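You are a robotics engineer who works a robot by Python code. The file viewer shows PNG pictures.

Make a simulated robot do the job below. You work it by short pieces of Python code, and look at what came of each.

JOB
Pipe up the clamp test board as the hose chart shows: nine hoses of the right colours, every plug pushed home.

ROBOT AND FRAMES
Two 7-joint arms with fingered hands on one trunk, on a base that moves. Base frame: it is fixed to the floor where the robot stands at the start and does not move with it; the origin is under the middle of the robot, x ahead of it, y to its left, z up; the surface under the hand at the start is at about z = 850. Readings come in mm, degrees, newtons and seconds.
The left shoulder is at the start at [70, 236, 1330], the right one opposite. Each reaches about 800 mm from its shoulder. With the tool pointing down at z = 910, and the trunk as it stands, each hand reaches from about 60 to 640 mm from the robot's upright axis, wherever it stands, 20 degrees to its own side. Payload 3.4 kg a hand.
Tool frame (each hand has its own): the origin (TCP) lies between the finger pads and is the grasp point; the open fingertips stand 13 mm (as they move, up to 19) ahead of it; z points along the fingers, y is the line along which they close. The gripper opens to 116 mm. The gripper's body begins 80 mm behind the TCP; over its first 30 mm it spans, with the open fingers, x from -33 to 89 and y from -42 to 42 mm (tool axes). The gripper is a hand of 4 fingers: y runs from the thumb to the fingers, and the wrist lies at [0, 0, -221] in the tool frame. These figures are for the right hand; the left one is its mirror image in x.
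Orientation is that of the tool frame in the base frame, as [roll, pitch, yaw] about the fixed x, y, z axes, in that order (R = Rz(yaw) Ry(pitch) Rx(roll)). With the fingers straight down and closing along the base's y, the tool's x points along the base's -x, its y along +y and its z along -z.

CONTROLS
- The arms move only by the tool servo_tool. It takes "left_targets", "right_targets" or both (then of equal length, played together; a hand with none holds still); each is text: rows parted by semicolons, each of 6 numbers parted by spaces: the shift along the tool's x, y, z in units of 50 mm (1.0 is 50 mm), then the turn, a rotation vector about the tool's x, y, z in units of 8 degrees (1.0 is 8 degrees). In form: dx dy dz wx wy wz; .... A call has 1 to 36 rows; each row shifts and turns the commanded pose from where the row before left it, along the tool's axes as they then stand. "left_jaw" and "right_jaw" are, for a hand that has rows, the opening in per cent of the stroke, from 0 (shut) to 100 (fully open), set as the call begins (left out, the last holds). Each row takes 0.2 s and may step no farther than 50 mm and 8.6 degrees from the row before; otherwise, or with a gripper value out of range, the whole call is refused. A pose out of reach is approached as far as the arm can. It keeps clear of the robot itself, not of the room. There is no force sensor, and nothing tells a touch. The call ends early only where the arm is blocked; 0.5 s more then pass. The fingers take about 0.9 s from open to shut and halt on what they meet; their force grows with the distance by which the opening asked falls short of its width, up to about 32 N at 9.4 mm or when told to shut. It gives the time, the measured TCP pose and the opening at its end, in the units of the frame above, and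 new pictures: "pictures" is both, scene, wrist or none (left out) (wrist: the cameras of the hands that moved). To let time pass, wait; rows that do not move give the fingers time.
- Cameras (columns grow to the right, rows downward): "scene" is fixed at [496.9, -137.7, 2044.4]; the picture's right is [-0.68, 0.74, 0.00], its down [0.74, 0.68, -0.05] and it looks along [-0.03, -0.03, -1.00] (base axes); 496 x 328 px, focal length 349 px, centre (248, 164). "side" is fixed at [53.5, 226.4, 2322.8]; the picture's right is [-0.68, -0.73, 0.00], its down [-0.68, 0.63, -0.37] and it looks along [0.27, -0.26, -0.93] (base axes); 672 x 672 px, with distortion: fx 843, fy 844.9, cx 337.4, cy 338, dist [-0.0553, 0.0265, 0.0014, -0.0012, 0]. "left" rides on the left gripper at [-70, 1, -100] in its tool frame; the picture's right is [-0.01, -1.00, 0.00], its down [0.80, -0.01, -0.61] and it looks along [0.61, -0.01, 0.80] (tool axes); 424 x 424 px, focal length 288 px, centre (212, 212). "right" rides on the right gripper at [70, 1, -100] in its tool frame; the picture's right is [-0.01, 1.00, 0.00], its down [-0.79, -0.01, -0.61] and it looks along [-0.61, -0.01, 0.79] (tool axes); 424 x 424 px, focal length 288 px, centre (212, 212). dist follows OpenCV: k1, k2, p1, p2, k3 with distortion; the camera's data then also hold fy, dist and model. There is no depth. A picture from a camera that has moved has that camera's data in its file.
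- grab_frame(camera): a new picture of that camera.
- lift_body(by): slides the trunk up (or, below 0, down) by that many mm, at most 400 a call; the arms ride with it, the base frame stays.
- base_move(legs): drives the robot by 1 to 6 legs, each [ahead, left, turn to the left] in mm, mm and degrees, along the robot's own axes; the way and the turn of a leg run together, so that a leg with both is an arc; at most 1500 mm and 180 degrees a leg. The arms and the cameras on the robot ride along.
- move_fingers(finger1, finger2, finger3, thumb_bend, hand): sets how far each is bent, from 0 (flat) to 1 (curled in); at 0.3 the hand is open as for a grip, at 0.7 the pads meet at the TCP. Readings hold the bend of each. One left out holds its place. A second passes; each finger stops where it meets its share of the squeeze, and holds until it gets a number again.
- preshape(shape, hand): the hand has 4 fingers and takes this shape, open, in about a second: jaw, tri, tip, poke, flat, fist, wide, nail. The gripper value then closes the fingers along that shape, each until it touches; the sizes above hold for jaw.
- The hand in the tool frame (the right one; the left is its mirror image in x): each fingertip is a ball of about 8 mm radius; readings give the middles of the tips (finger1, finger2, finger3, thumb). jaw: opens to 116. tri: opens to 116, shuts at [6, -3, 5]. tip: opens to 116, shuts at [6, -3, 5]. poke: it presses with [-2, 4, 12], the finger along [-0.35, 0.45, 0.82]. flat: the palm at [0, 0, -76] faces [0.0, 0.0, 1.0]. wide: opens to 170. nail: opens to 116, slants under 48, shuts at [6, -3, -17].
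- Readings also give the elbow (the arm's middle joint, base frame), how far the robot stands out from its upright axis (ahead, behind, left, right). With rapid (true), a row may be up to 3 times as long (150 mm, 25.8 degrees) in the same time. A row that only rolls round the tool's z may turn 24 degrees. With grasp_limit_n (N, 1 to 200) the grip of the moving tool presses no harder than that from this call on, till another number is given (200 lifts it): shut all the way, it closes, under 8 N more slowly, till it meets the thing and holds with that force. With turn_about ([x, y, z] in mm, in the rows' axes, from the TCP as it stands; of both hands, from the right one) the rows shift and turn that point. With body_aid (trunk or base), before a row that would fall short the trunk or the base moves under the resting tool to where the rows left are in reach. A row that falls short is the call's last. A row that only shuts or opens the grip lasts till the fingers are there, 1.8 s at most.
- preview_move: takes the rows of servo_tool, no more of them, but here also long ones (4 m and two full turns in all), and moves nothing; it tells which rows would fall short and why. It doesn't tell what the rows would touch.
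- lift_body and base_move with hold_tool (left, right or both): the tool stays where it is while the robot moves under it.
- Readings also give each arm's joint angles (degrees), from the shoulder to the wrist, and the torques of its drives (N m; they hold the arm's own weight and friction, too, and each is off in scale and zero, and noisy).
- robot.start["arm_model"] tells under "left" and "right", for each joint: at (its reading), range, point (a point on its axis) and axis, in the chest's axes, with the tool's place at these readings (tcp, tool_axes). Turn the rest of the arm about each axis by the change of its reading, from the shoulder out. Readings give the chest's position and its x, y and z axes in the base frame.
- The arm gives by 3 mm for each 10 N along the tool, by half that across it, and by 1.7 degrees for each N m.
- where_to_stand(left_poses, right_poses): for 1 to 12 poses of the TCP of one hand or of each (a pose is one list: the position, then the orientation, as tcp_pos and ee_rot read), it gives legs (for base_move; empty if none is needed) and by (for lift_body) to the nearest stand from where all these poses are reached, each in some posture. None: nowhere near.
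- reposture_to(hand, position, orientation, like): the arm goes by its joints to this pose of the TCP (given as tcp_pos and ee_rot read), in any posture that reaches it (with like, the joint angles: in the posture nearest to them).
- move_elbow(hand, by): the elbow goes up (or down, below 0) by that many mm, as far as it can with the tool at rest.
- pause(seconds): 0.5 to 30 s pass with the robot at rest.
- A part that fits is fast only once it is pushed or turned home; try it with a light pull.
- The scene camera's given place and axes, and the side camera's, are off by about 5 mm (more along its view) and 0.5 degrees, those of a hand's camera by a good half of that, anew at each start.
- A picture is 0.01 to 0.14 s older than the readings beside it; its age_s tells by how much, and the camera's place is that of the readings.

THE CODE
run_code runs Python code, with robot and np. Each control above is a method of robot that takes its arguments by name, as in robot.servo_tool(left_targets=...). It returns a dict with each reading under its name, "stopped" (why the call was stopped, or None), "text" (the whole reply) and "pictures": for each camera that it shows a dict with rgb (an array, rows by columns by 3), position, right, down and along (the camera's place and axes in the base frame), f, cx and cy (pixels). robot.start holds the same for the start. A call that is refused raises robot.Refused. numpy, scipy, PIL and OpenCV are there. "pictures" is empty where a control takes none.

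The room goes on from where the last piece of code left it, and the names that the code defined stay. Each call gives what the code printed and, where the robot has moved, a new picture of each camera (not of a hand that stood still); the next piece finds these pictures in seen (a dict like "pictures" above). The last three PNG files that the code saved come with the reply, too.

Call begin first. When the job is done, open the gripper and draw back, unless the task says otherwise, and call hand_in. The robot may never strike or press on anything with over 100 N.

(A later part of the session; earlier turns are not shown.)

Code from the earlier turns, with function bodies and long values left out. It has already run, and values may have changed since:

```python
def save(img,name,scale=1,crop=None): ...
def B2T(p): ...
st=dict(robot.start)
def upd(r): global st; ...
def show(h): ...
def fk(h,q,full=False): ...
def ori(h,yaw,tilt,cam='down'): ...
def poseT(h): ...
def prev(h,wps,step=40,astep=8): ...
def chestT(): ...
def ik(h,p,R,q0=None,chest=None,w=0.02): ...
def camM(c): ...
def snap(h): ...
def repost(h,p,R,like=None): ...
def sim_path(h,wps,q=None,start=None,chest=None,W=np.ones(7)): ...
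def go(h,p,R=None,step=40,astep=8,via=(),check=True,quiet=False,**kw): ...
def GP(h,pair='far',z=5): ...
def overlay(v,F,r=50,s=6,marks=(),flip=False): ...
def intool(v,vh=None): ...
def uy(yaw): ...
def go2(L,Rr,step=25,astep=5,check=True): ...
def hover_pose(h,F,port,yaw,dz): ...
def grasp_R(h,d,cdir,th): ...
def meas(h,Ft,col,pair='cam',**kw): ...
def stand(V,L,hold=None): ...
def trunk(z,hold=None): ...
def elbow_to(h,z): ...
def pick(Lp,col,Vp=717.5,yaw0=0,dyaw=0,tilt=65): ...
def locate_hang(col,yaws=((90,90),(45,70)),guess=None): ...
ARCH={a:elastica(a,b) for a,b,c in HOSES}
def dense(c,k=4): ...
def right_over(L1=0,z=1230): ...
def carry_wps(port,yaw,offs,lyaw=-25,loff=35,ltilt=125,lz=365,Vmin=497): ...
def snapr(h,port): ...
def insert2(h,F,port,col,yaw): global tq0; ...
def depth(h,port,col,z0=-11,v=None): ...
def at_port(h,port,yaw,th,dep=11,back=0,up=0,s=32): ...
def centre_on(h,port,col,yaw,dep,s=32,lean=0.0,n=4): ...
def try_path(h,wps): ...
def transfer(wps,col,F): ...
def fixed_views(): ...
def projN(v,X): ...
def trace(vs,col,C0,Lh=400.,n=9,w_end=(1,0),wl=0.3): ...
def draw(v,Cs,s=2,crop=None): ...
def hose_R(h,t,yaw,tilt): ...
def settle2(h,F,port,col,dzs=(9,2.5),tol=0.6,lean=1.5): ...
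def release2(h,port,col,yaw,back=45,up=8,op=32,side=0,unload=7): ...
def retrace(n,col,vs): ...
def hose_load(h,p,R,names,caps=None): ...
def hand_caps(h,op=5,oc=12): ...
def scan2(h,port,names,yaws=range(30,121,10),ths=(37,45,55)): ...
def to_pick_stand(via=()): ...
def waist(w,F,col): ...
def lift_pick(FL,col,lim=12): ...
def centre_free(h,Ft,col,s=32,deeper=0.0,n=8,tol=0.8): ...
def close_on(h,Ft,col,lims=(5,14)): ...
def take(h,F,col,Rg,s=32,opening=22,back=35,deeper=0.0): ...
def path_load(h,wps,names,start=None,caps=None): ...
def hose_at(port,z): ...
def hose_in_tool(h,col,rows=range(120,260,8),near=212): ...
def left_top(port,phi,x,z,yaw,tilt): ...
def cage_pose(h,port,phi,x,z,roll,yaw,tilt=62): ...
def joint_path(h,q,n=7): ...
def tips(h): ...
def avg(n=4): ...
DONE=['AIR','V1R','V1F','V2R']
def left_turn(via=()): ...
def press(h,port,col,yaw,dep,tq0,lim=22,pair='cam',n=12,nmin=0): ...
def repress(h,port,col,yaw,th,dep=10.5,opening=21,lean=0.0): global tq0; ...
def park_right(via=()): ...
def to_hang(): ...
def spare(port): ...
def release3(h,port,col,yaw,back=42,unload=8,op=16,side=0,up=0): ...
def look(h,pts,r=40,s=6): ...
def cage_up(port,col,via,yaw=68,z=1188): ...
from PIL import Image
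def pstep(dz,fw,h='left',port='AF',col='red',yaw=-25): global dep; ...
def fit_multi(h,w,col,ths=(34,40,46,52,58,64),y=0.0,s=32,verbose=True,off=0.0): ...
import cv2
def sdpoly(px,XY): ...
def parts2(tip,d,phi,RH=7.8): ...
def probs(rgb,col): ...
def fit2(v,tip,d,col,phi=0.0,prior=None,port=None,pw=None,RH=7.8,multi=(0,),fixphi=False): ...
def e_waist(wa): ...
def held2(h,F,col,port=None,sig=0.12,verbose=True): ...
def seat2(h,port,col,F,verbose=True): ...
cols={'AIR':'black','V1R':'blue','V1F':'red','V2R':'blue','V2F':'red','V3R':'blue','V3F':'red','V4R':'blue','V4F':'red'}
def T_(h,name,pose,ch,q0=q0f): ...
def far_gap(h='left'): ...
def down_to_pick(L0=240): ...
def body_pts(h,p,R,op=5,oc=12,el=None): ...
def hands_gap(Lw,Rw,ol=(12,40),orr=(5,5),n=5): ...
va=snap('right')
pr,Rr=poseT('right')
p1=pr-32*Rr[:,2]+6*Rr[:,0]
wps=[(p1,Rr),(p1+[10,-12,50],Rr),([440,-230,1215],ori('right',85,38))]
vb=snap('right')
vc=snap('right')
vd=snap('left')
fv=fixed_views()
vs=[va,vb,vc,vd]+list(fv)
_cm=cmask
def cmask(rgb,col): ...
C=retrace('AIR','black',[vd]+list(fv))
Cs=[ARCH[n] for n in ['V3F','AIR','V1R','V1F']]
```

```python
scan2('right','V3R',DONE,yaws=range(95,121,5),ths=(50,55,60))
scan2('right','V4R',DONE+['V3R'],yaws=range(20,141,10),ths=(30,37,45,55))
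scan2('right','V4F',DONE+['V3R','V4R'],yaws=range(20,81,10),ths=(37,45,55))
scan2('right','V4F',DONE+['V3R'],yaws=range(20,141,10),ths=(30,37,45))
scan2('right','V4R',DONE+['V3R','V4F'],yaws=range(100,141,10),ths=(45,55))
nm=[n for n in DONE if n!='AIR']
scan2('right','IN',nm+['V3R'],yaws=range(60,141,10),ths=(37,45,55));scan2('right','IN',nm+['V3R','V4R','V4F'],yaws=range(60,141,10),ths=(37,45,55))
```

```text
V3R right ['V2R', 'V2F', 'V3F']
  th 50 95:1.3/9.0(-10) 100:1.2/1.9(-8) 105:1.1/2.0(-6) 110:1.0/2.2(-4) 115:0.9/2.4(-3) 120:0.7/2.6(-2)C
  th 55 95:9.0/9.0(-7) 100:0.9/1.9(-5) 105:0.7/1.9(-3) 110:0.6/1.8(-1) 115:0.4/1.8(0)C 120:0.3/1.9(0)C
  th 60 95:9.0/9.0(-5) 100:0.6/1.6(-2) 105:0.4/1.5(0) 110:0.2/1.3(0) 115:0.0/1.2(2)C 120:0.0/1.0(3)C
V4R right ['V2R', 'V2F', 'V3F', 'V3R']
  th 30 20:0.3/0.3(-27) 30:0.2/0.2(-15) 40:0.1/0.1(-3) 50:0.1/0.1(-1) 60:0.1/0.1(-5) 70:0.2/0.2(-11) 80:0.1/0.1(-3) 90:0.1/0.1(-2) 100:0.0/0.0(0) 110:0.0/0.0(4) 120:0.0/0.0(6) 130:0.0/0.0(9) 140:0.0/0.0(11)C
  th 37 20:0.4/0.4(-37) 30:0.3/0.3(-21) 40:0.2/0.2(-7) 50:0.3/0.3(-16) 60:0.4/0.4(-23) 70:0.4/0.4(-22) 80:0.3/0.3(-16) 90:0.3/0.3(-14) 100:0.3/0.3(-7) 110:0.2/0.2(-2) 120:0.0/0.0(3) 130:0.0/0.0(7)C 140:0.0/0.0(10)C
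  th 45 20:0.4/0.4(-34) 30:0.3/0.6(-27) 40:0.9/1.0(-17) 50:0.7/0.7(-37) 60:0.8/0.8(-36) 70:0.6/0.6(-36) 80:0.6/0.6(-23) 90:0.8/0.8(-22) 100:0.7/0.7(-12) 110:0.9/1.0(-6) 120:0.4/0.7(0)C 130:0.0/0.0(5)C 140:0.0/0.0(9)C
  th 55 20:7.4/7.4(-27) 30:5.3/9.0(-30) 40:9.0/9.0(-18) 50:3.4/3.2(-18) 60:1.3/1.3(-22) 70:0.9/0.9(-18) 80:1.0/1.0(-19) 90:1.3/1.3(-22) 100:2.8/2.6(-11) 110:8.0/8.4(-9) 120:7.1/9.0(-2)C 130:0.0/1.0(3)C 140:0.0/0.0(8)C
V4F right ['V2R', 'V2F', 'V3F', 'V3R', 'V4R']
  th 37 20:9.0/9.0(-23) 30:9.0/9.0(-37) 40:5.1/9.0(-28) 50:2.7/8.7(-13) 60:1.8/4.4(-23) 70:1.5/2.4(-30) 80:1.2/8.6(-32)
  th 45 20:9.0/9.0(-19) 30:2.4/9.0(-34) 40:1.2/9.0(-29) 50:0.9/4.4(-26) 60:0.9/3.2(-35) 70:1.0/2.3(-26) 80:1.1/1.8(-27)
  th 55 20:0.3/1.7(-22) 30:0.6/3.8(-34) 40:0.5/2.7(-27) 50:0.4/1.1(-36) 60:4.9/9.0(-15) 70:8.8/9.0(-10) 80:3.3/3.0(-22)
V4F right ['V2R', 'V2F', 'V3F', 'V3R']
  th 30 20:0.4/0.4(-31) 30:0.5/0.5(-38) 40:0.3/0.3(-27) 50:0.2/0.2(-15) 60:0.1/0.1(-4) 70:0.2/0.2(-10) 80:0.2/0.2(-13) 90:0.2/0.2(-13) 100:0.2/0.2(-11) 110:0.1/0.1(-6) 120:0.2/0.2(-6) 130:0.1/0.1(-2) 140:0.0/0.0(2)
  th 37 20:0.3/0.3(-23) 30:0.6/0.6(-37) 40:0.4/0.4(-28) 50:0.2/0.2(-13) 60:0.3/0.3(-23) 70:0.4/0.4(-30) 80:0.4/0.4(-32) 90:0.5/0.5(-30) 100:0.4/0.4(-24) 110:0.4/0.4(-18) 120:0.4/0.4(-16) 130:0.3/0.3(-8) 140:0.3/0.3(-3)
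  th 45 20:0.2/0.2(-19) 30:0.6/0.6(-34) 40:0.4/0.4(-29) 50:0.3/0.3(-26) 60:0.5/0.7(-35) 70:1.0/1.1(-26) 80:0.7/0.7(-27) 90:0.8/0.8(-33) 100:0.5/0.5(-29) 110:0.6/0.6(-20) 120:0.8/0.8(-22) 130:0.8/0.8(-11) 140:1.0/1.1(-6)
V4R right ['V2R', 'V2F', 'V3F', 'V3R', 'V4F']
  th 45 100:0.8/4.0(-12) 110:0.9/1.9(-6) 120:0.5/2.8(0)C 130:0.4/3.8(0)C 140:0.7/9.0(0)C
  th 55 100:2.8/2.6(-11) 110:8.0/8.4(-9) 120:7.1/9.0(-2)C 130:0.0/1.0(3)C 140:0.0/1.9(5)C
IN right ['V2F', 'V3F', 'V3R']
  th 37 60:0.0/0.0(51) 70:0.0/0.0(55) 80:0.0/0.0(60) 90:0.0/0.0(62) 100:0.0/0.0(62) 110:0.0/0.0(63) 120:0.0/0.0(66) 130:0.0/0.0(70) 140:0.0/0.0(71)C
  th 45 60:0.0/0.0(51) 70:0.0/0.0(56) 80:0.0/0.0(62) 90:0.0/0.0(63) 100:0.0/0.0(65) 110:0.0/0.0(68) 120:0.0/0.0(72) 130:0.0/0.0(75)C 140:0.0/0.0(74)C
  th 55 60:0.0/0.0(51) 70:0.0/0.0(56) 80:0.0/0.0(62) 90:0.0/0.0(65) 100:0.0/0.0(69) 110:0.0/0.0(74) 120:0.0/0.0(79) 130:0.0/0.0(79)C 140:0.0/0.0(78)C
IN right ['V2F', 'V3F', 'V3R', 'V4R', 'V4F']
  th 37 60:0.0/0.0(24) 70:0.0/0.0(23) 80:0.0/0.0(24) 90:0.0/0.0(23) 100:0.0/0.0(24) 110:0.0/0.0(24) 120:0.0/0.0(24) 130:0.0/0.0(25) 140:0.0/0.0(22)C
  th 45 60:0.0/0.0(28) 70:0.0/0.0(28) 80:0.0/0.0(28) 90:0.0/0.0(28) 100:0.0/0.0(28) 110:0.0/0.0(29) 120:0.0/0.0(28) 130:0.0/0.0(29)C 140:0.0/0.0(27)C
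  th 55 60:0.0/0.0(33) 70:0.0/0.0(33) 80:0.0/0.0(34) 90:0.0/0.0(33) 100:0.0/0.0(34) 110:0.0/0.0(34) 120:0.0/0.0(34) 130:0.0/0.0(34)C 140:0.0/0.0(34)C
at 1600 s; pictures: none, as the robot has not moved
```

```python
go('right',[460,-400,1220],ori('right',45,50),step=30,right_jaw=38)
elbow_to('left',1165);show('left')
wps=[([232,-160,1100],ori('left',-10,62)),([290,-70,1165],ori('left',-25,72)),([400,60,1190],ori('left',-22,72)),([470,185,1175],ori('left',0,60))]
print(path_load('left',wps,DONE,caps=hand_caps('left',34,34)),prev('left',wps).split('\n')[0]);o=sim_path('left',wps);print([ (x[0].round().tolist(),x[1].round().tolist()) for x in o[::6]],o[-1])
```

```text
left T [ 215.9 -189.6 1049.5] x [0.62, 0.05, 0.78] z [0.78, 0.07, -0.62] w 51.7 q [26.6, 0.3, -95.3, 102.2, -25.6, -107.6, 3.1] elb [  86.2   98.9 1166.2]
['F 0.0  cap0 z0 | gap 97 chart 352', 'F 0.0  cap0 z0 | gap 76 chart 316', 'F 0.0  cap0 z0 | gap 66 chart 225', 'F 0.0  cap0 z0 | gap 75 chart 164'] every row is in reach
[([29.0, 3.0, -96.0, 106.0, -26.0, -106.0, 1.0], [93.0, 113.0, 1173.0]), ([42.0, 27.0, -102.0, 130.0, -30.0, -92.0, -2.0], [130.0, 225.0, 1221.0]), ([53.0, 54.0, -103.0, 140.0, -31.0, -68.0, 1.0], [109.0, 328.0, 1299.0]), ([60.0, 68.0, -99.0, 137.0, -25.0, -50.0, 6.0], [73.0, 369.0, 1348.0]), ([66.0, 75.0, -97.0, 130.0, -15.0, -40.0, 5.0], [53.0, 382.0, 1373.0]), ([72.0, 74.0, -96.0, 120.0, 7.0, -44.0, -4.0], [61.0, 381.0, 1382.0])] (array([ 73.1,  73.7, -96. , 118.2,  10.4, -45.3,  -5.3]), array([  64.3,  379.5, 1382.3]), np.float64(3.5830858020211484e-07))
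at 1603 s; pictures: scene, right, side
```

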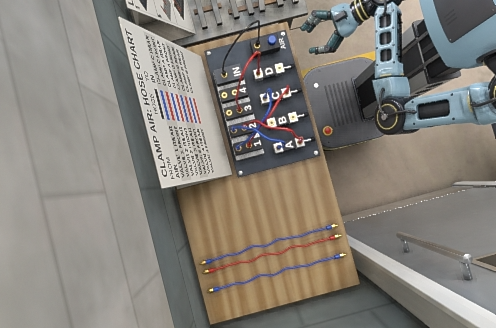

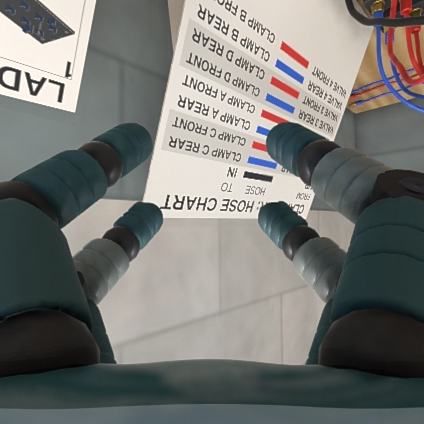

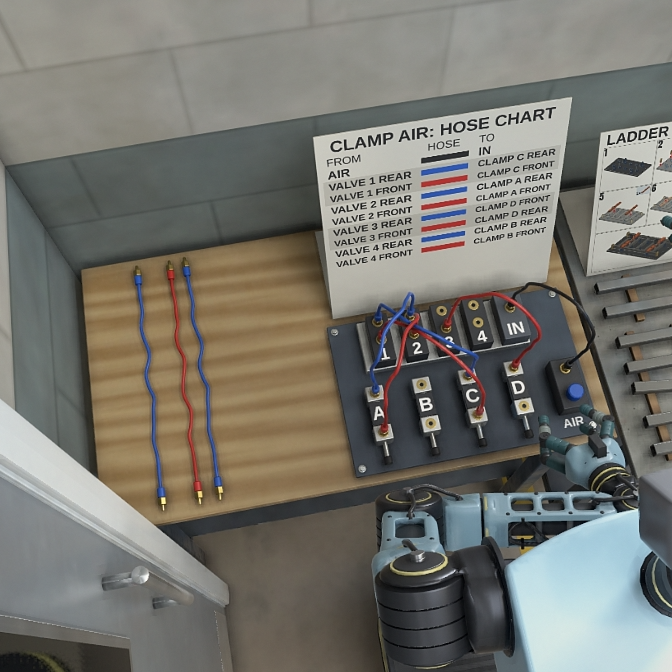

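```python
def left_home():
    go('left',*wps_home[0],step=25);elbow_to('left',1150)
    go('left',*wps_home[1],step=25);elbow_to('left',1175);show('left')
    go('left',*wps_home[2],step=25);elbow_to('left',1160);show('left')
    go('left',*wps_home[3],step=25,left_jaw=38);elbow_to('left',1150);show('left')
wps_home=wps;left_home()
left_turn()
```

```text
left T [ 289.7  -71.  1165.5] x [0.28, -0.13, 0.95] z [0.86, -0.41, -0.31] w 51.8 q [-15.0, 34.3, -43.3, 140.8, -30.7, -44.9, -45.5] elb [ -74.1  266.1 1182.3]
pose error 5.1
left T [ 399.6   60.3 1186.6] x [0.29, -0.11, 0.95] z [0.88, -0.36, -0.31] w 51.8 q [-15.5, 19.3, -2.5, 132.6, 27.2, -42.5, -97.0] elb [ -73.7  214.1 1155.1]
left T [ 468.4  185.8 1175.2] x [0.5, 0.0, 0.87] z [0.87, 0.01, -0.5] w 44.1 q [1.8, 14.9, 4.7, 119.7, 12.3, -61.8, -85.3] elb [   1.7  199.5 1152.3]
['F 0.0  cap0 z0 | gap 99 chart 150']
left T [ 480.5  184.  1164.7] x [-0.34, 0.0, -0.94] z [0.94, 0.0, -0.34] w 44.1 q [-2.8, 10.0, 6.1, 115.9, 11.6, -43.6, 89.5] elb [ -20.3  176.1 1144.2]
at 1618 s; pictures: scene, left, side
```

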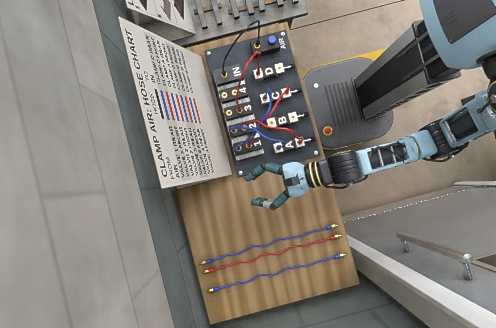

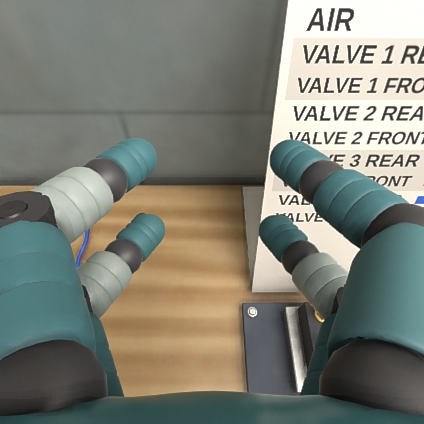

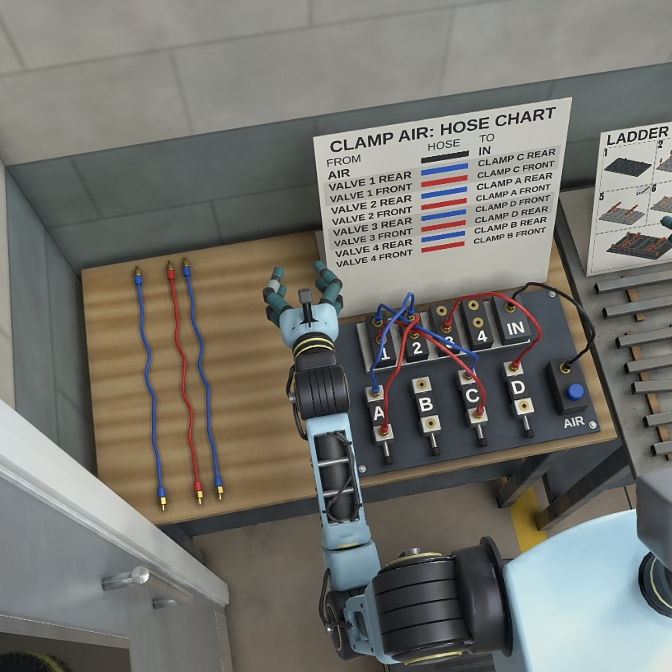

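```python
go('right',[480,-420,1170],ori('right',25,62),step=30)
stand(10,-45,'right');trunk(1232,'right');show('left')
FL,ims=pick(385,'blue');show('left')
FL,i2=lift_pick(FL,'blue',20);print('gap',far_gap());save(np.hstack(ims+i2),'a.png')
```

```text
stand [ -50.7  -79.  1414. ]
left T [535.4 217.1 984.4] x [-0.34, 0.0, -0.94] z [0.94, 0.0, -0.34] w 44.1 q [-2.8, 9.8, 6.1, 115.8, 11.4, -43.5, 89.4] elb [ 36.9 206.2 965.9]
  fingers [0.48, 0.63, 0.62, 0.47] [[-18.4, 39.8, 5.1], [19.6, 19.0, 5.7], [19.2, -18.8, 4.4], [-19.1, -40.3, 4.8]]
plug [718.9 389.3 857.2] 3.2 [1.2]
  err [ 1.4  0.4 -0.4]
  err [ 0.4 -0.2 -0.3]
  in hand: s 31.8  beyond pads 1.7  y -0.1  th 26.1  side lean 0.1  width 65.0 sc [1.26]
     hex -8
left T [689.4 388.4 877.7] x [-0.42, -0.03, -0.91] z [0.91, 0.05, -0.42] w 65.0 q [51.1, 22.6, 4.0, 16.6, 81.2, -19.9, 12.7] elb [ 236.9  262.6 1097.2]
  grip 5 [0.7, 0.66, 0.68, 0.7] [[-18.9, 7.1, 5.4], [19.5, 12.8, 5.7], [19.1, -11.8, 3.5], [-18.6, -5.3, 5.0]]
  grip 20 [0.71, 0.67, 0.69, 0.7] [[-18.9, 7.4, 4.5], [19.5, 12.5, 5.8], [19.2, -10.3, 4.6], [-19.4, -3.4, 4.3]]
  in hand: s 31.8  beyond pads 1.4  y 0.6  th 27.1  side lean -0.1  width 0.0 sc [1.17]
     hex 12
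  waist 9.7
  fingers [0.59, 0.67, 0.68, 0.53] [[-19.4, 22.4, 5.6], [19.5, 12.5, 5.8], [19.7, -10.5, 4.2], [-19.2, -34.9, 5.5]]
  fingers [0.49, 0.67, 0.68, 0.48] [[-18.5, 38.9, 5.3], [19.5, 12.5, 5.8], [19.7, -10.5, 4.2], [-19.9, -40.5, 5.4]]
  in hand: s 31.3  beyond pads -0.1  y -0.3  th 25.8  side lean -1.0  width 64.3 sc [1.17]
     hex -6
  waist 10.2
gap 23.0
at 1640 s; pictures: scene, right, left, side, a.png
```

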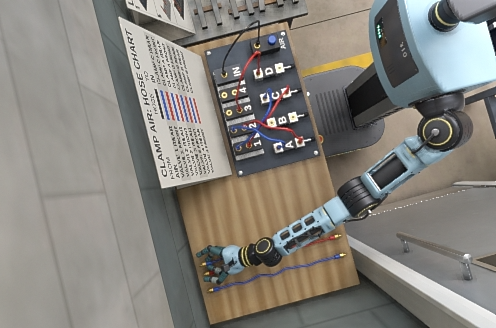

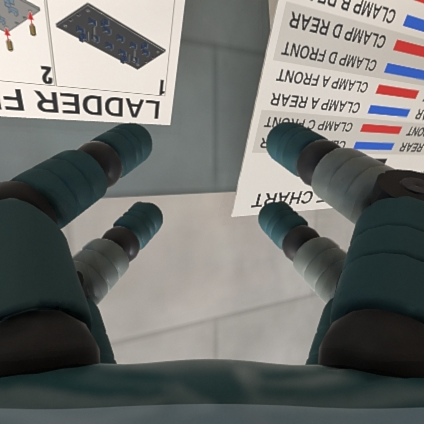

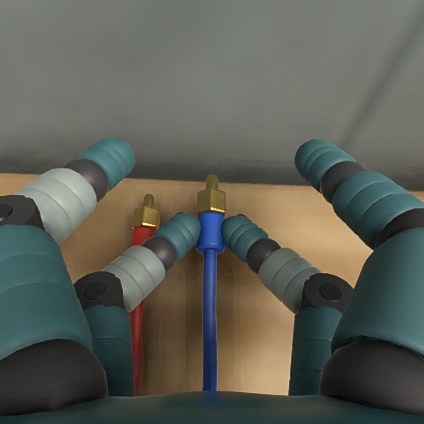

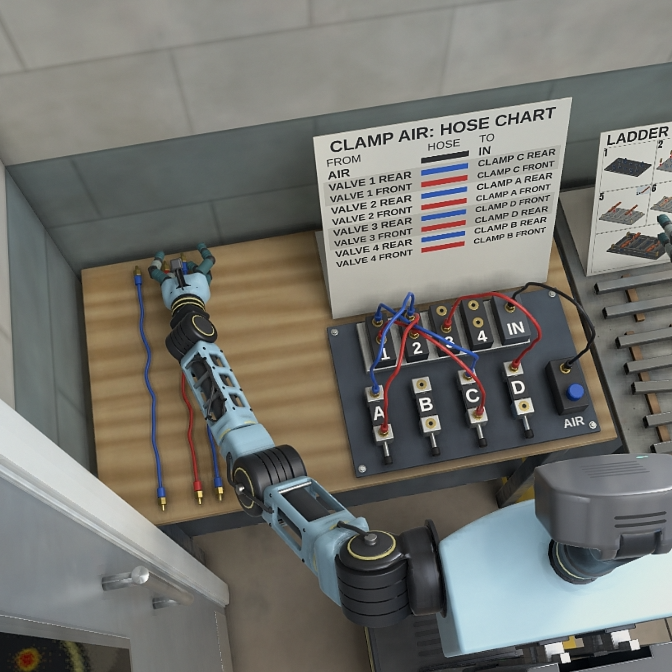

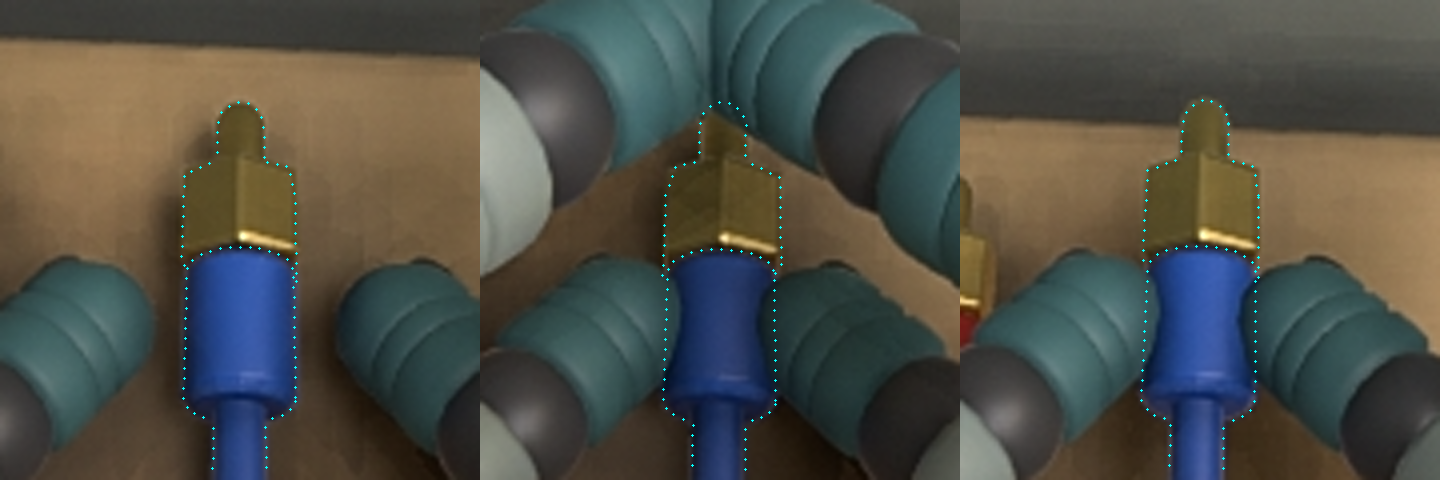

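```python
show('right')
go('left',[660,265,970],ori('left',0,78,'up'),step=15,astep=4);print('gap',far_gap());show('left')
go('right',[480,-420,1200],ori('right',35,50),step=30);show('right')
stand(10,-60,'both');print(st['text'][:300]);show('right');show('left');print('gap',far_gap())
```

```text
right T [ 478.9 -419.1 1169.4] x [-0.42, -0.2, -0.88] z [0.8, 0.37, -0.47] w 44.9 q [48.0, 99.4, -44.0, 119.0, -76.6, 29.0, 83.1] elb [   6.  -585.2 1264.9]
gap 23.0
left T [659.8 266.3 972.1] x [-0.21, -0.0, -0.98] z [0.98, -0.0, -0.21] w 65.4 q [20.5, 15.5, 2.9, 78.1, 27.1, -22.6, 76.6] elb [139.7 231.4 999.8]
right T [ 479.6 -420.4 1200.7] x [-0.53, -0.37, -0.76] z [0.63, 0.44, -0.64] w 44.9 q [55.6, 82.8, -33.3, 104.8, -75.1, 64.4, 74.1] elb [  66.4 -584.  1225.6]
stand [  12.2  -59.9 1233.4]
clock: 1646.5
left_tcp_pos: [700.3, -141.5, 972.5]
left_ee_rot: [-179.3, 77.9, 147.6]
left_width: 65.4
left_shape: fingers
left_bend: [0.48, 0.67, 0.68, 0.48]
left_fingertips: [[-18.5, 39.2, 5.8], [19.5, 12.5, 5.8], [19.7, -10.5, 4.2], [-19.9, -40.5, 5.4]]
left_joint angles: [7.2, 11.1, 7.3, 96.0, 2
right T [ 482.1 -421.4 1199.9] x [-0.53, -0.37, -0.76] z [0.63, 0.44, -0.64] w 44.9 q [53.8, 104.3, -39.1, 114.4, -56.3, 54.0, 64.7] elb [  47.4 -563.5 1282.4]
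left T [663.5 265.1 972.5] x [-0.21, -0.0, -0.98] z [0.98, 0.0, -0.21] w 65.4 q [7.2, 11.1, 7.3, 96.0, 22.3, -27.0, 78.4] elb [143.6 232.9 972.3]
gap 23.0
at 1646 s; pictures: scene, right, left, side
```

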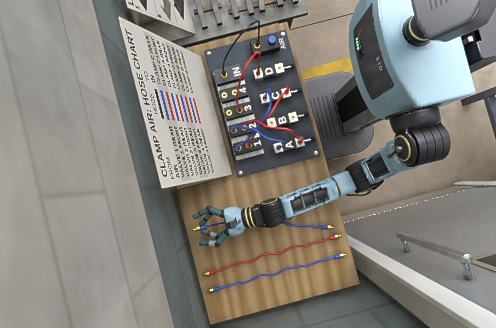

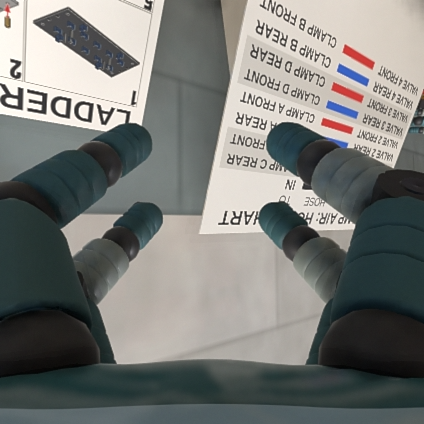

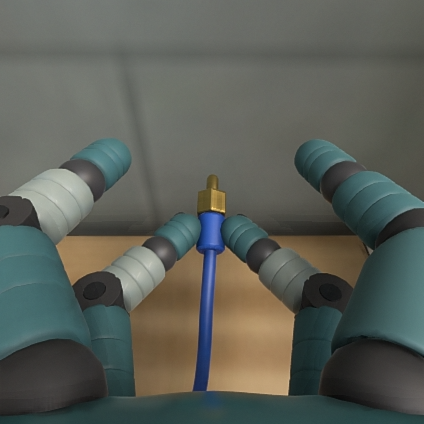

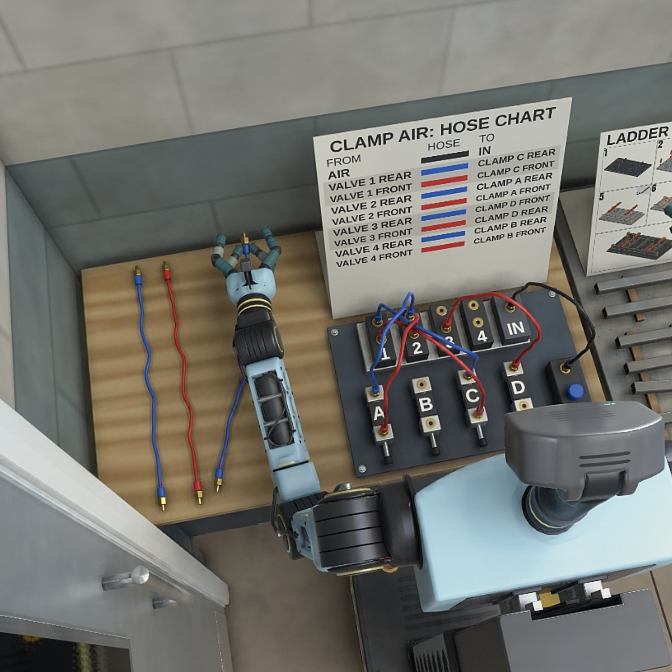

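```python
elbow_to('right',1110);show('right')
to_hang();print('gap',far_gap(),chestT()[0]);show('right')
w,FL=meas('left',FL,'blue','far',sang=6,rad=10);print('waist',waist(w,FL,'blue'));save(overlay(intool(w),FL,60,5),'a.png')
```

```text
right T [ 481.9 -421.4 1199.8] x [-0.53, -0.37, -0.76] z [0.62, 0.44, -0.64] w 44.9 q [167.1, 103.0, -137.8, 114.3, -76.2, 73.4, 74.2] elb [  89.8 -567.3 1186.2]
left T [ 476.2  163.8 1590.8] x [0.64, -0.23, -0.73] z [0.69, -0.25, 0.68] w 65.4 q [15.2, 16.1, 8.3, 141.8, 34.3, -22.8, 89.8] elb [ 176.   255.1 1173.5]
gap 23.0 [  12.4  -60.1 1417.2]
right T [ 482.1 -419.9 1199.8] x [-0.53, -0.37, -0.76] z [0.62, 0.44, -0.64] w 44.9 q [145.6, 114.0, -146.8, 116.8, -85.9, 50.5, 59.1] elb [  41.7 -550.4 1322.3]
  in hand: s 32.2  beyond pads 1.9  y 0.2  th 29.6  side lean -0.6  width 65.4 sc [0.9]
     hex 4
waist 9.4
at 1661 s; pictures: scene, left, side, a.png
```

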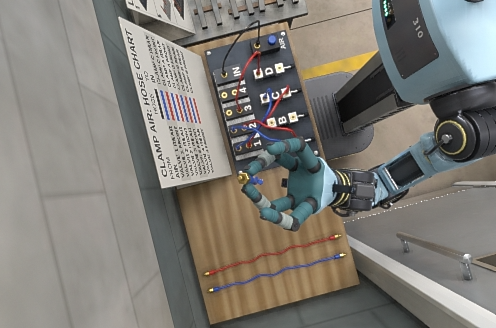

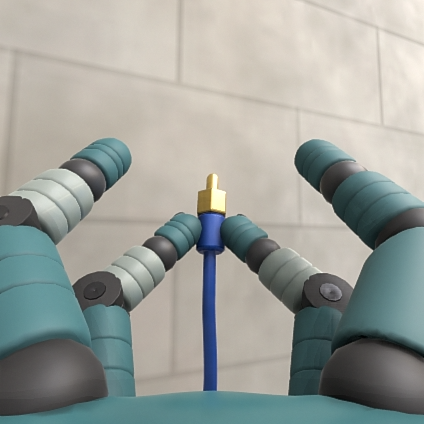

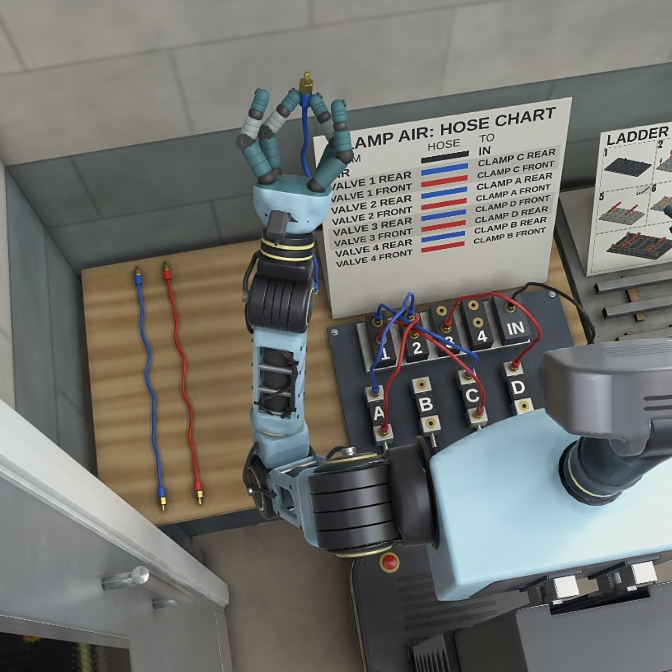

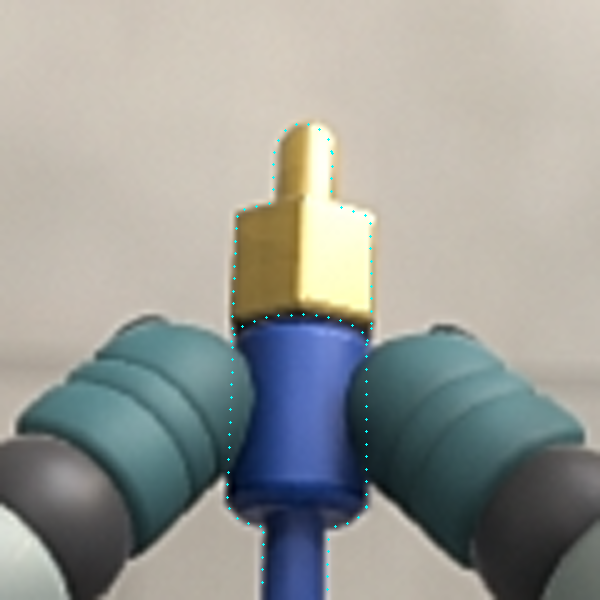

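```python
pt=([450,-400,1230],ori('right',45,45));q,e,el=ik('right',*pt,q0=[30,50,-25,110,-105,70,70]);print(q,e,el)
q0_=np.array(st['right_joint angles']);c,Rc=chestT()
for t in np.linspace(0,1,7):
    P_,Rt,pts,ax=fk('right',q0_+(q-q0_)*t,True);print((Rc@P_+c).round(),(Rc@pts[3]+c).round())
```

```text
[ -5.4  43.1  29.3 119.6 -99.2  89.6  55.6] 0.012926796525474387 [  81.1 -493.5 1225.4]
[ 479. -420. 1202.] [  38. -552. 1323.]
[ 476. -458. 1240.] [  51. -569. 1389.]
[ 494. -417. 1271.] [  99. -570. 1421.]
[ 506. -341. 1283.] [ 152. -561. 1405.]
[ 502. -290. 1289.] [ 176. -543. 1349.]
[ 492. -308. 1279.] [ 154. -521. 1279.]
[ 450. -400. 1230.] [  81. -494. 1225.]
at 1661 s; pictures: none, as the robot has not moved
```

```python
repost('right',*pt,q);right_over();elbow_to('right',1285);show('right')
upd(robot.pause(seconds=4))
F,vs=locate_hang('blue',yaws=((40,80),(80,80)));show('right')
save(np.hstack([overlay(v_,F,50,5,flip=True) for v_ in vs]),'a.png');print('left gap',far_gap())
```

```text
right T [ 449.3 -399.6 1230.3] x [-0.5, -0.5, -0.71] z [0.5, 0.5, -0.71] w 44.9 q [-8.5, 46.4, 30.2, 120.4, -96.4, 86.6, 56.3] elb [  71.3 -502.5 1234.8]
right T [ 451.2    2.6 1229.6] x [-0.34, -0.71, -0.61] z [0.26, 0.56, -0.79] w 44.9 q [42.5, 13.6, -45.1, 115.2, -131.3, 90.7, 92.1] elb [ 273.  -341.8 1229.9]
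right T [ 451.7    2.4 1229.8] x [-0.34, -0.71, -0.62] z [0.26, 0.56, -0.79] w 44.9 q [57.5, 24.6, -59.8, 115.1, -120.2, 77.2, 101.6] elb [ 303.8 -389.2 1287.9]
  left at [ 475.6  167.3 1588.1] chest [  12.7  -57.9 1415.5]
  left at [ 475.6  167.1 1588.2] chest [  13.9  -58.8 1415.6]
hang [ 479.6  169.2 1127.4] [-2.5  3.8  0. ] [0.007, 0.016, -1.0] [1.09, 1.18]
right T [ 471.2   96.8 1181.6] x [-0.13, -0.78, -0.62] z [0.11, 0.61, -0.79] w 44.9 q [59.9, 7.8, -66.8, 89.2, -115.0, 68.1, 79.5] elb [ 321.4 -306.8 1290.6]
left gap 23.0
at 1685 s; pictures: scene, right, side, a.png
```

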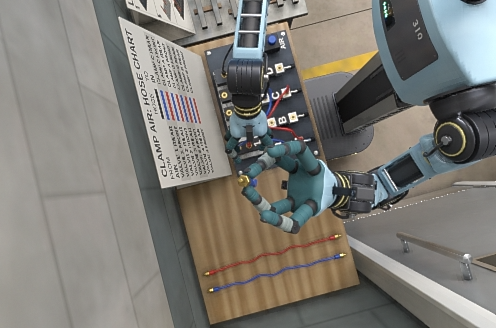

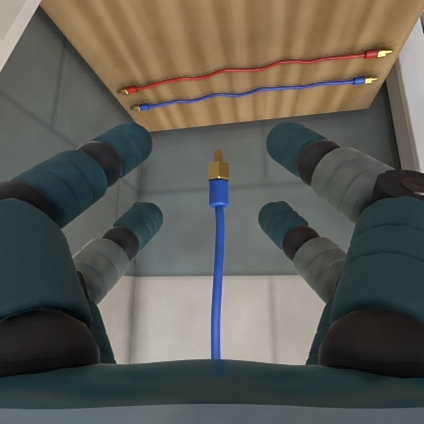

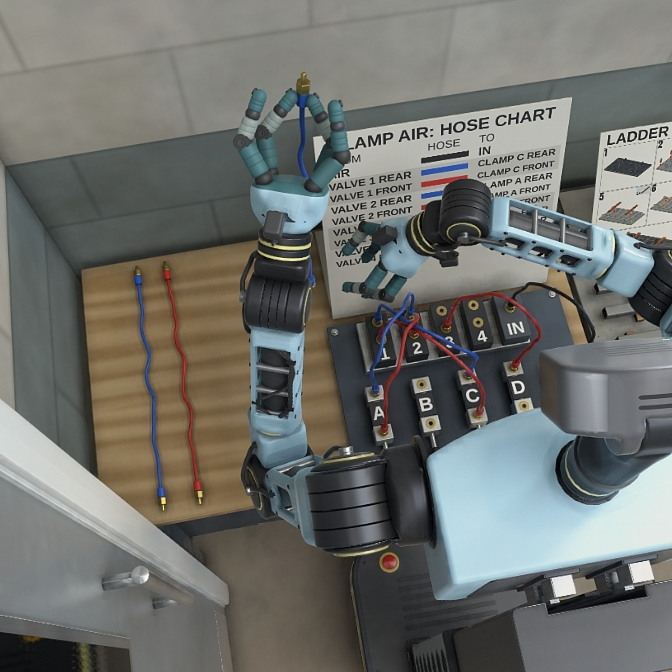

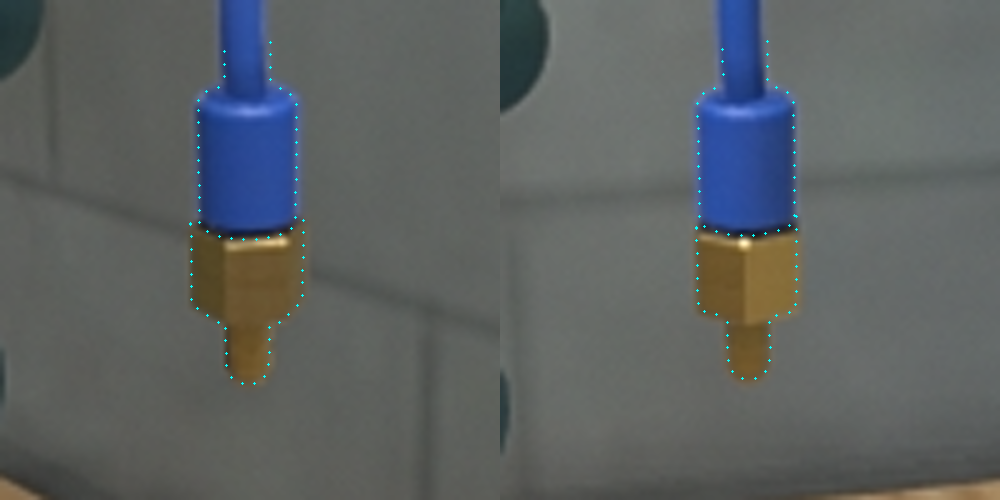

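```python
Rg=grasp_R('right',F['d'],-uy(88),57);pg=F['tip']-32*F['d']-Rg@GP('right','cam',4.5);print(path_load('right',[(pg-35*uy(88),Rg),(pg,Rg)],DONE,caps=hand_caps('right',20,20)))
FR,ims=take('right',F,'blue',Rg,deeper=0.3);save(np.hstack(ims),'a.png');print('left gap',far_gap());show('right')
for y in (105,110):
  for offs in ([(0,0,222,95),(-8,-8,150),(-8,-12,70),(-3,-4,28),(0,0,14)],[(0,0,222,95),(10,-12,150),(12,-14,70),(6,-6,28),(0,0,14)]):
    Lw,Rw=carry_wps('V3R',y,offs,loff=15,Vmin=497,lz=385)
    print(y,offs);print(path_load('right',Rw,DONE))
```

```text
['F 0.0  cap0 z0 | gap 80 chart 125', 'F 0.0  cap0 z0 | gap 79 chart 124']
  along 0.1 toward cam -3.3 y -0.9  swing 0.1 [1.3]
  along 0.3 toward cam -0.9 y -0.3  swing 0.3 [1.29]
  along 0.4 toward cam -0.0 y -0.9  swing 0.4 [1.27]
  grip 5 [0.66, 0.71, 0.71, 0.68] [[18.8, 13.4, 4.9], [-20.2, 6.8, 4.6], [-18.7, -6.7, 4.7], [18.2, -11.6, 4.6]]
  in hand: s 32.6  beyond pads -1.0  y 0.8  th 60.1  side lean -0.6  width 4.6 sc [1.28]
     hex 17
     waist 12.6
  grip 14 [0.66, 0.71, 0.72, 0.68] [[19.7, 12.8, 5.6], [-19.0, 5.8, 3.6], [-18.4, -5.1, 4.1], [19.0, -9.9, 3.4]]
  in hand: s 31.7  beyond pads -1.1  y 0.7  th 60.2  side lean -1.2  width 4.7 sc [1.26]
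     hex 21
     waist 11.8
left gap 23.0
right T [ 479.8  176.9 1177.8] x [-0.01, -0.53, -0.85] z [0.03, 0.84, -0.53] w 4.7 q [52.8, -1.8, -63.0, 72.9, -104.0, 50.2, 53.3] elb [ 302.6 -264.5 1260.8]
105 [(0, 0, 222, 95), (-8, -8, 150), (-8, -12, 70), (-3, -4, 28), (0, 0, 14)]
['F 0.0  cap0 z0 | gap 79 chart 106', 'F 0.0  cap0 z0 | gap 37 chart 69', 'F 0.0  cap0 z0 | gap 8 chart 37', 'F 0.1 V3F cap8 z1024 | gap -3 chart 27', 'F 0.1 V3F cap7 z1005 | gap -3 chart 25']
105 [(0, 0, 222, 95), (10, -12, 150), (12, -14, 70), (6, -6, 28), (0, 0, 14)]
['F 0.0  cap0 z0 | gap 79 chart 106', 'F 0.0  cap0 z0 | gap 41 chart 61', 'F 0.0  cap0 z0 | gap 20 chart 30', 'F 0.0  cap0 z0 | gap 5 chart 23', 'F 0.1 V3F cap7 z1005 | gap -3 chart 24']
110 [(0, 0, 222, 95), (-8, -8, 150), (-8, -12, 70), (-3, -4, 28), (0, 0, 14)]
['F 0.0  cap0 z0 | gap 79 chart 106', 'F 0.0  cap0 z0 | gap 39 chart 61', 'F 0.0  cap0 z0 | gap 11 chart 28', 'F 0.1 V3F cap8 z1024 | gap -1 chart 18', 'F 0.1 V3F cap7 z1002 | gap -1 chart 16']
110 [(0, 0, 222, 95), (10, -12, 150), (12, -14, 70), (6, -6, 28), (0, 0, 14)]
['F 0.0  cap0 z0 | gap 79 chart 106', 'F 0.0  cap0 z0 | gap 44 chart 52', 'F 0.0  cap0 z0 | gap 23 chart 20', 'F 0.0  cap0 z0 | gap 7 chart 14', 'F 0.1 V3F cap7 z1002 | gap -1 chart 15']
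at 1694 s; pictures: scene, right, side, a.png
```

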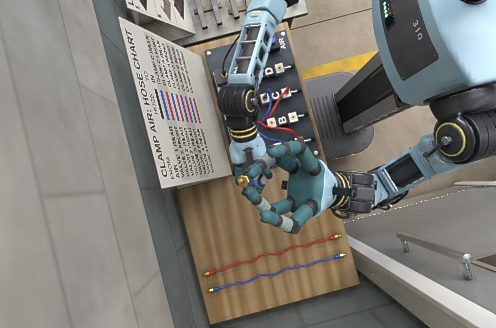

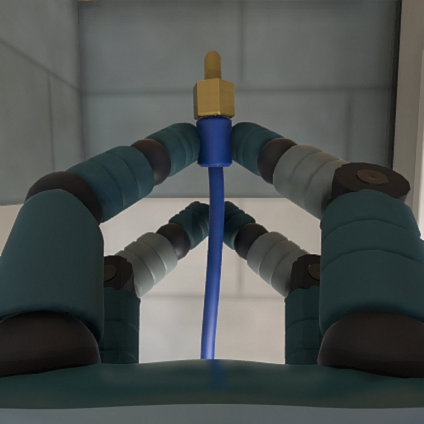

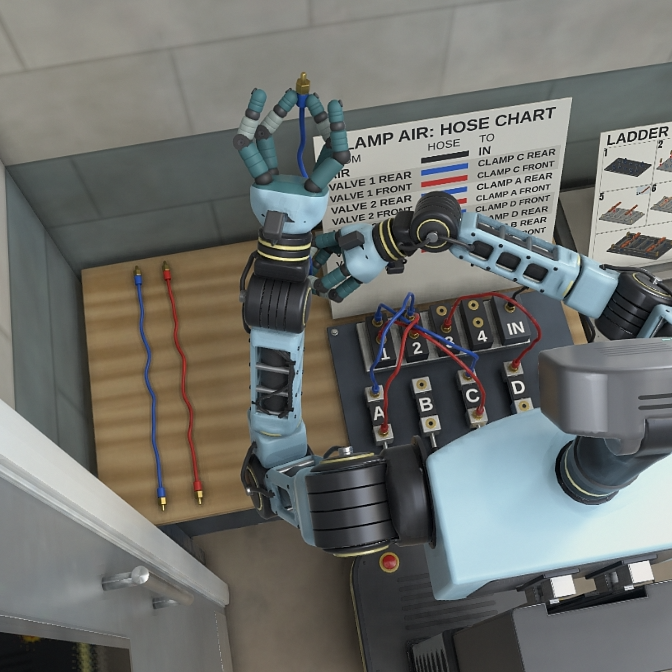

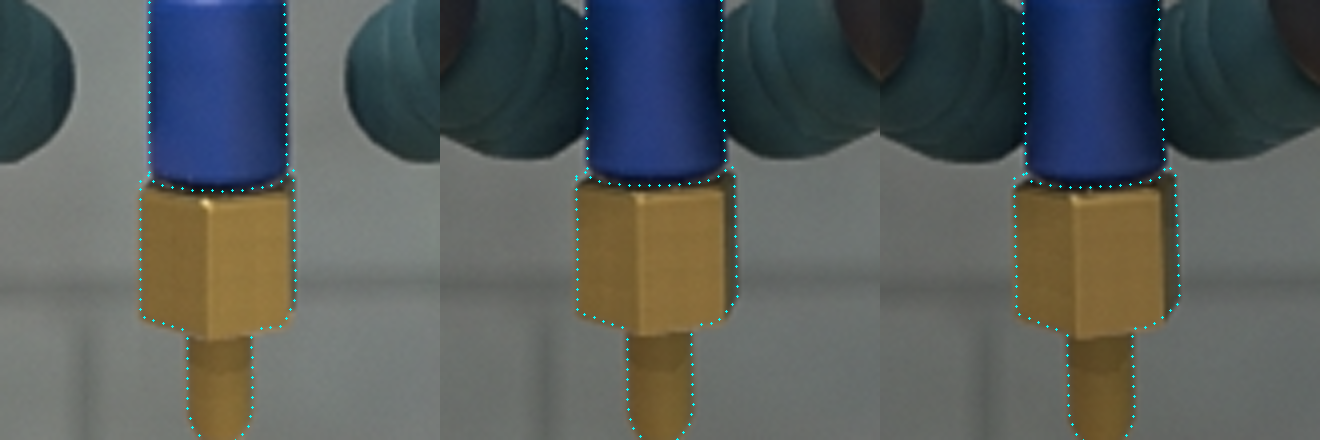

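```python
offs=[(0,0,222,95),(8,-10,150),(10,-12,70),(5,-5,28),(0,0,14)]
Lw,Rw=carry_wps('V3R',106,offs,loff=15,Vmin=497,lz=385)
go2(Lw[:1],Rw[:1],step=18,astep=4);show('right');show('left');print(far_gap())
def arm_gap(h,p,R,el,names,r=45):
    a=p-221*R[:,2];out={}
    for n in names:
        c=dense(ARCH[n],4);t=np.clip((c-a)@(el-a)/((el-a)@(el-a)),0,1);out[n]=round(np.linalg.norm(c-a-t[:,None]*(el-a),axis=1).min()-r-3)
    n=min(out,key=out.get);return n,out[n]
pe=hover_pose('right',FR,'V3R',106,-12)
for z in (1380,1350,1320):
    ch=(13,-59,z);o=sim_path('right',Rw[1:]+[pe],chest=ch,q=ik('right',*poseT('right'),chest=ch)[0]);print(z,o[-1][0].round(),o[-1][1].round(),round(o[-1][2],1),arm_gap('right',*pe,o[-1][1],DONE))
    q,e,el=ik('left',*Lw[0],chest=ch);print('   left top',q.round(),round(e,1),el.round());q,e,el=ik('left',*Lw[-1],chest=ch,q0=q);print('   left end',q.round(),round(e,1),el.round(),arm_gap('left',*Lw[-1],el,DONE))
```

```text
right T [ 500.6  -62.6 1182.1] x [0.03, -0.49, -0.87] z [-0.09, 0.87, -0.49] w 4.4 q [44.7, 30.0, -46.9, 86.4, -76.8, 69.5, 27.1] elb [ 262.9 -415.8 1255.5]
left T [ 505.3  -49.3 1584.6] x [0.52, -0.24, -0.82] z [0.74, -0.35, 0.57] w 65.4 q [26.4, -10.0, -27.4, 130.0, -10.3, -33.5, 99.2] elb [ 225.4  113.9 1189. ]
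23.0
1380 [ 48.   4. -51.  24. -75.  79. -22.] [ 293. -296. 1211.] 0.0 ('AIR', 4)
   left top [ 34. -12. -26. 128.  -9. -39.  99.] 0.0 [ 250.  104. 1175.]
   left end [ -4.  -4. -27. 122. -11.   5.  95.] 0.0 [  87.  147. 1107.] ('V2F', 100)
1350 [ 45.  12. -52.  41. -75.  78. -12.] [ 282. -331. 1171.] 0.0 ('AIR', 3)
   left top [ 40. -14. -24. 126.  -8. -43.  98.] 0.0 [ 271.   96. 1167.]
   left end [ -1.  -4. -28. 125. -11.  -1.  96.] 0.0 [ 102.  143. 1078.] ('V2F', 93)
1320 [ 45.  16. -51.  51. -75.  78.  -5.] [ 278. -350. 1141.] 0.0 ('AIR', 8)
   left top [ 47. -16. -22. 123.  -7. -47.  98.] 0.0 [ 289.   88. 1162.]
   left end [  3.  -5. -28. 127. -11.  -7.  96.] 0.0 [ 120.  138. 1051.] ('V2F', 83)
at 1699 s; pictures: scene, right, left, side
```

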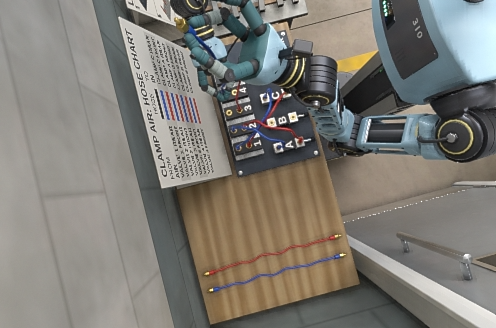

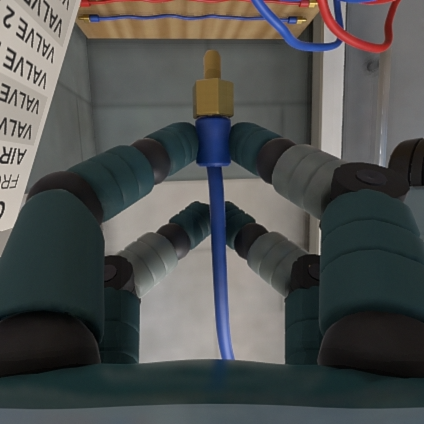

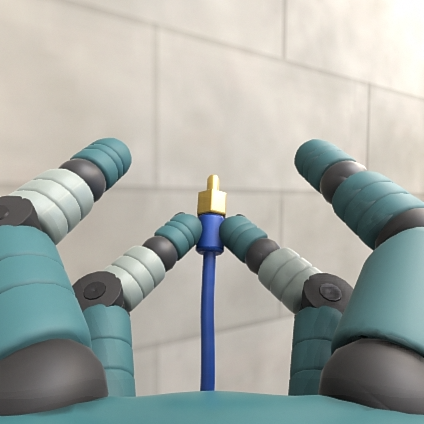

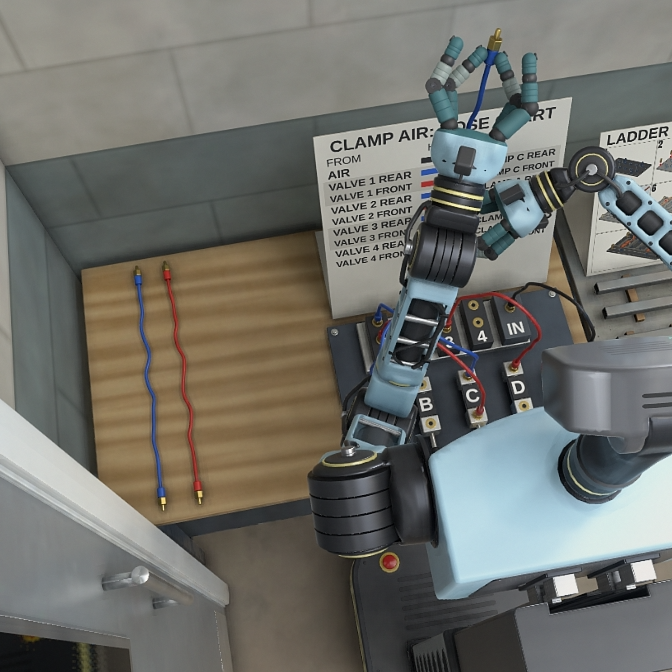

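```python
offs=[(8,-10,165),(9,-11,122)];Lw,Rw=carry_wps('V3R',106,offs,loff=15,Vmin=497,lz=372)
go2(Lw,Rw,step=14,astep=3);show('right');show('left')
p,R=poseT('right');el=B2T(np.array(st['right_elbow']));print(arm_gap('right',p-[0,0,134],R,el-[0,0,115],DONE))
upd(robot.move_elbow(hand='right',by=35.));show('right');el=B2T(np.array(st['right_elbow']));print(arm_gap('right',p-[0,0,134],R,el-[0,0,115],DONE))
print(path_load('right',[(p-[0,0,85],R)],DONE),far_gap())
pl,Rl=poseT('left');print(arm_gap('left',pl-[0,0,110],Rl,B2T(np.array(st['left_elbow']))-[0,0,95],DONE,55))
```

```text
right T [ 512.2  -66.7 1083.2] x [0.12, -0.48, -0.87] z [-0.25, 0.83, -0.5] w 4.4 q [47.3, 17.8, -50.9, 55.7, -74.3, 78.9, 0.1] elb [ 285.7 -361.2 1251.4]
left T [ 515.5  -52.7 1470.4] x [0.52, -0.24, -0.82] z [0.74, -0.35, 0.57] w 65.4 q [6.7, -5.7, -27.9, 126.0, -12.3, -9.8, 98.2] elb [ 138.9  137.  1152.7]
('AIR', 19)
right T [ 511.7  -66.7 1083.3] x [0.12, -0.48, -0.87] z [-0.25, 0.83, -0.5] w 4.4 q [56.5, 22.7, -71.9, 56.0, -55.1, 70.7, -3.7] elb [ 299.1 -380.7 1275.8]
('AIR', 33)
['F 0.0  cap0 z0 | gap 11 chart 19'] 23.0
('V2F', 66)
at 1702 s; pictures: scene, right, left, side
```

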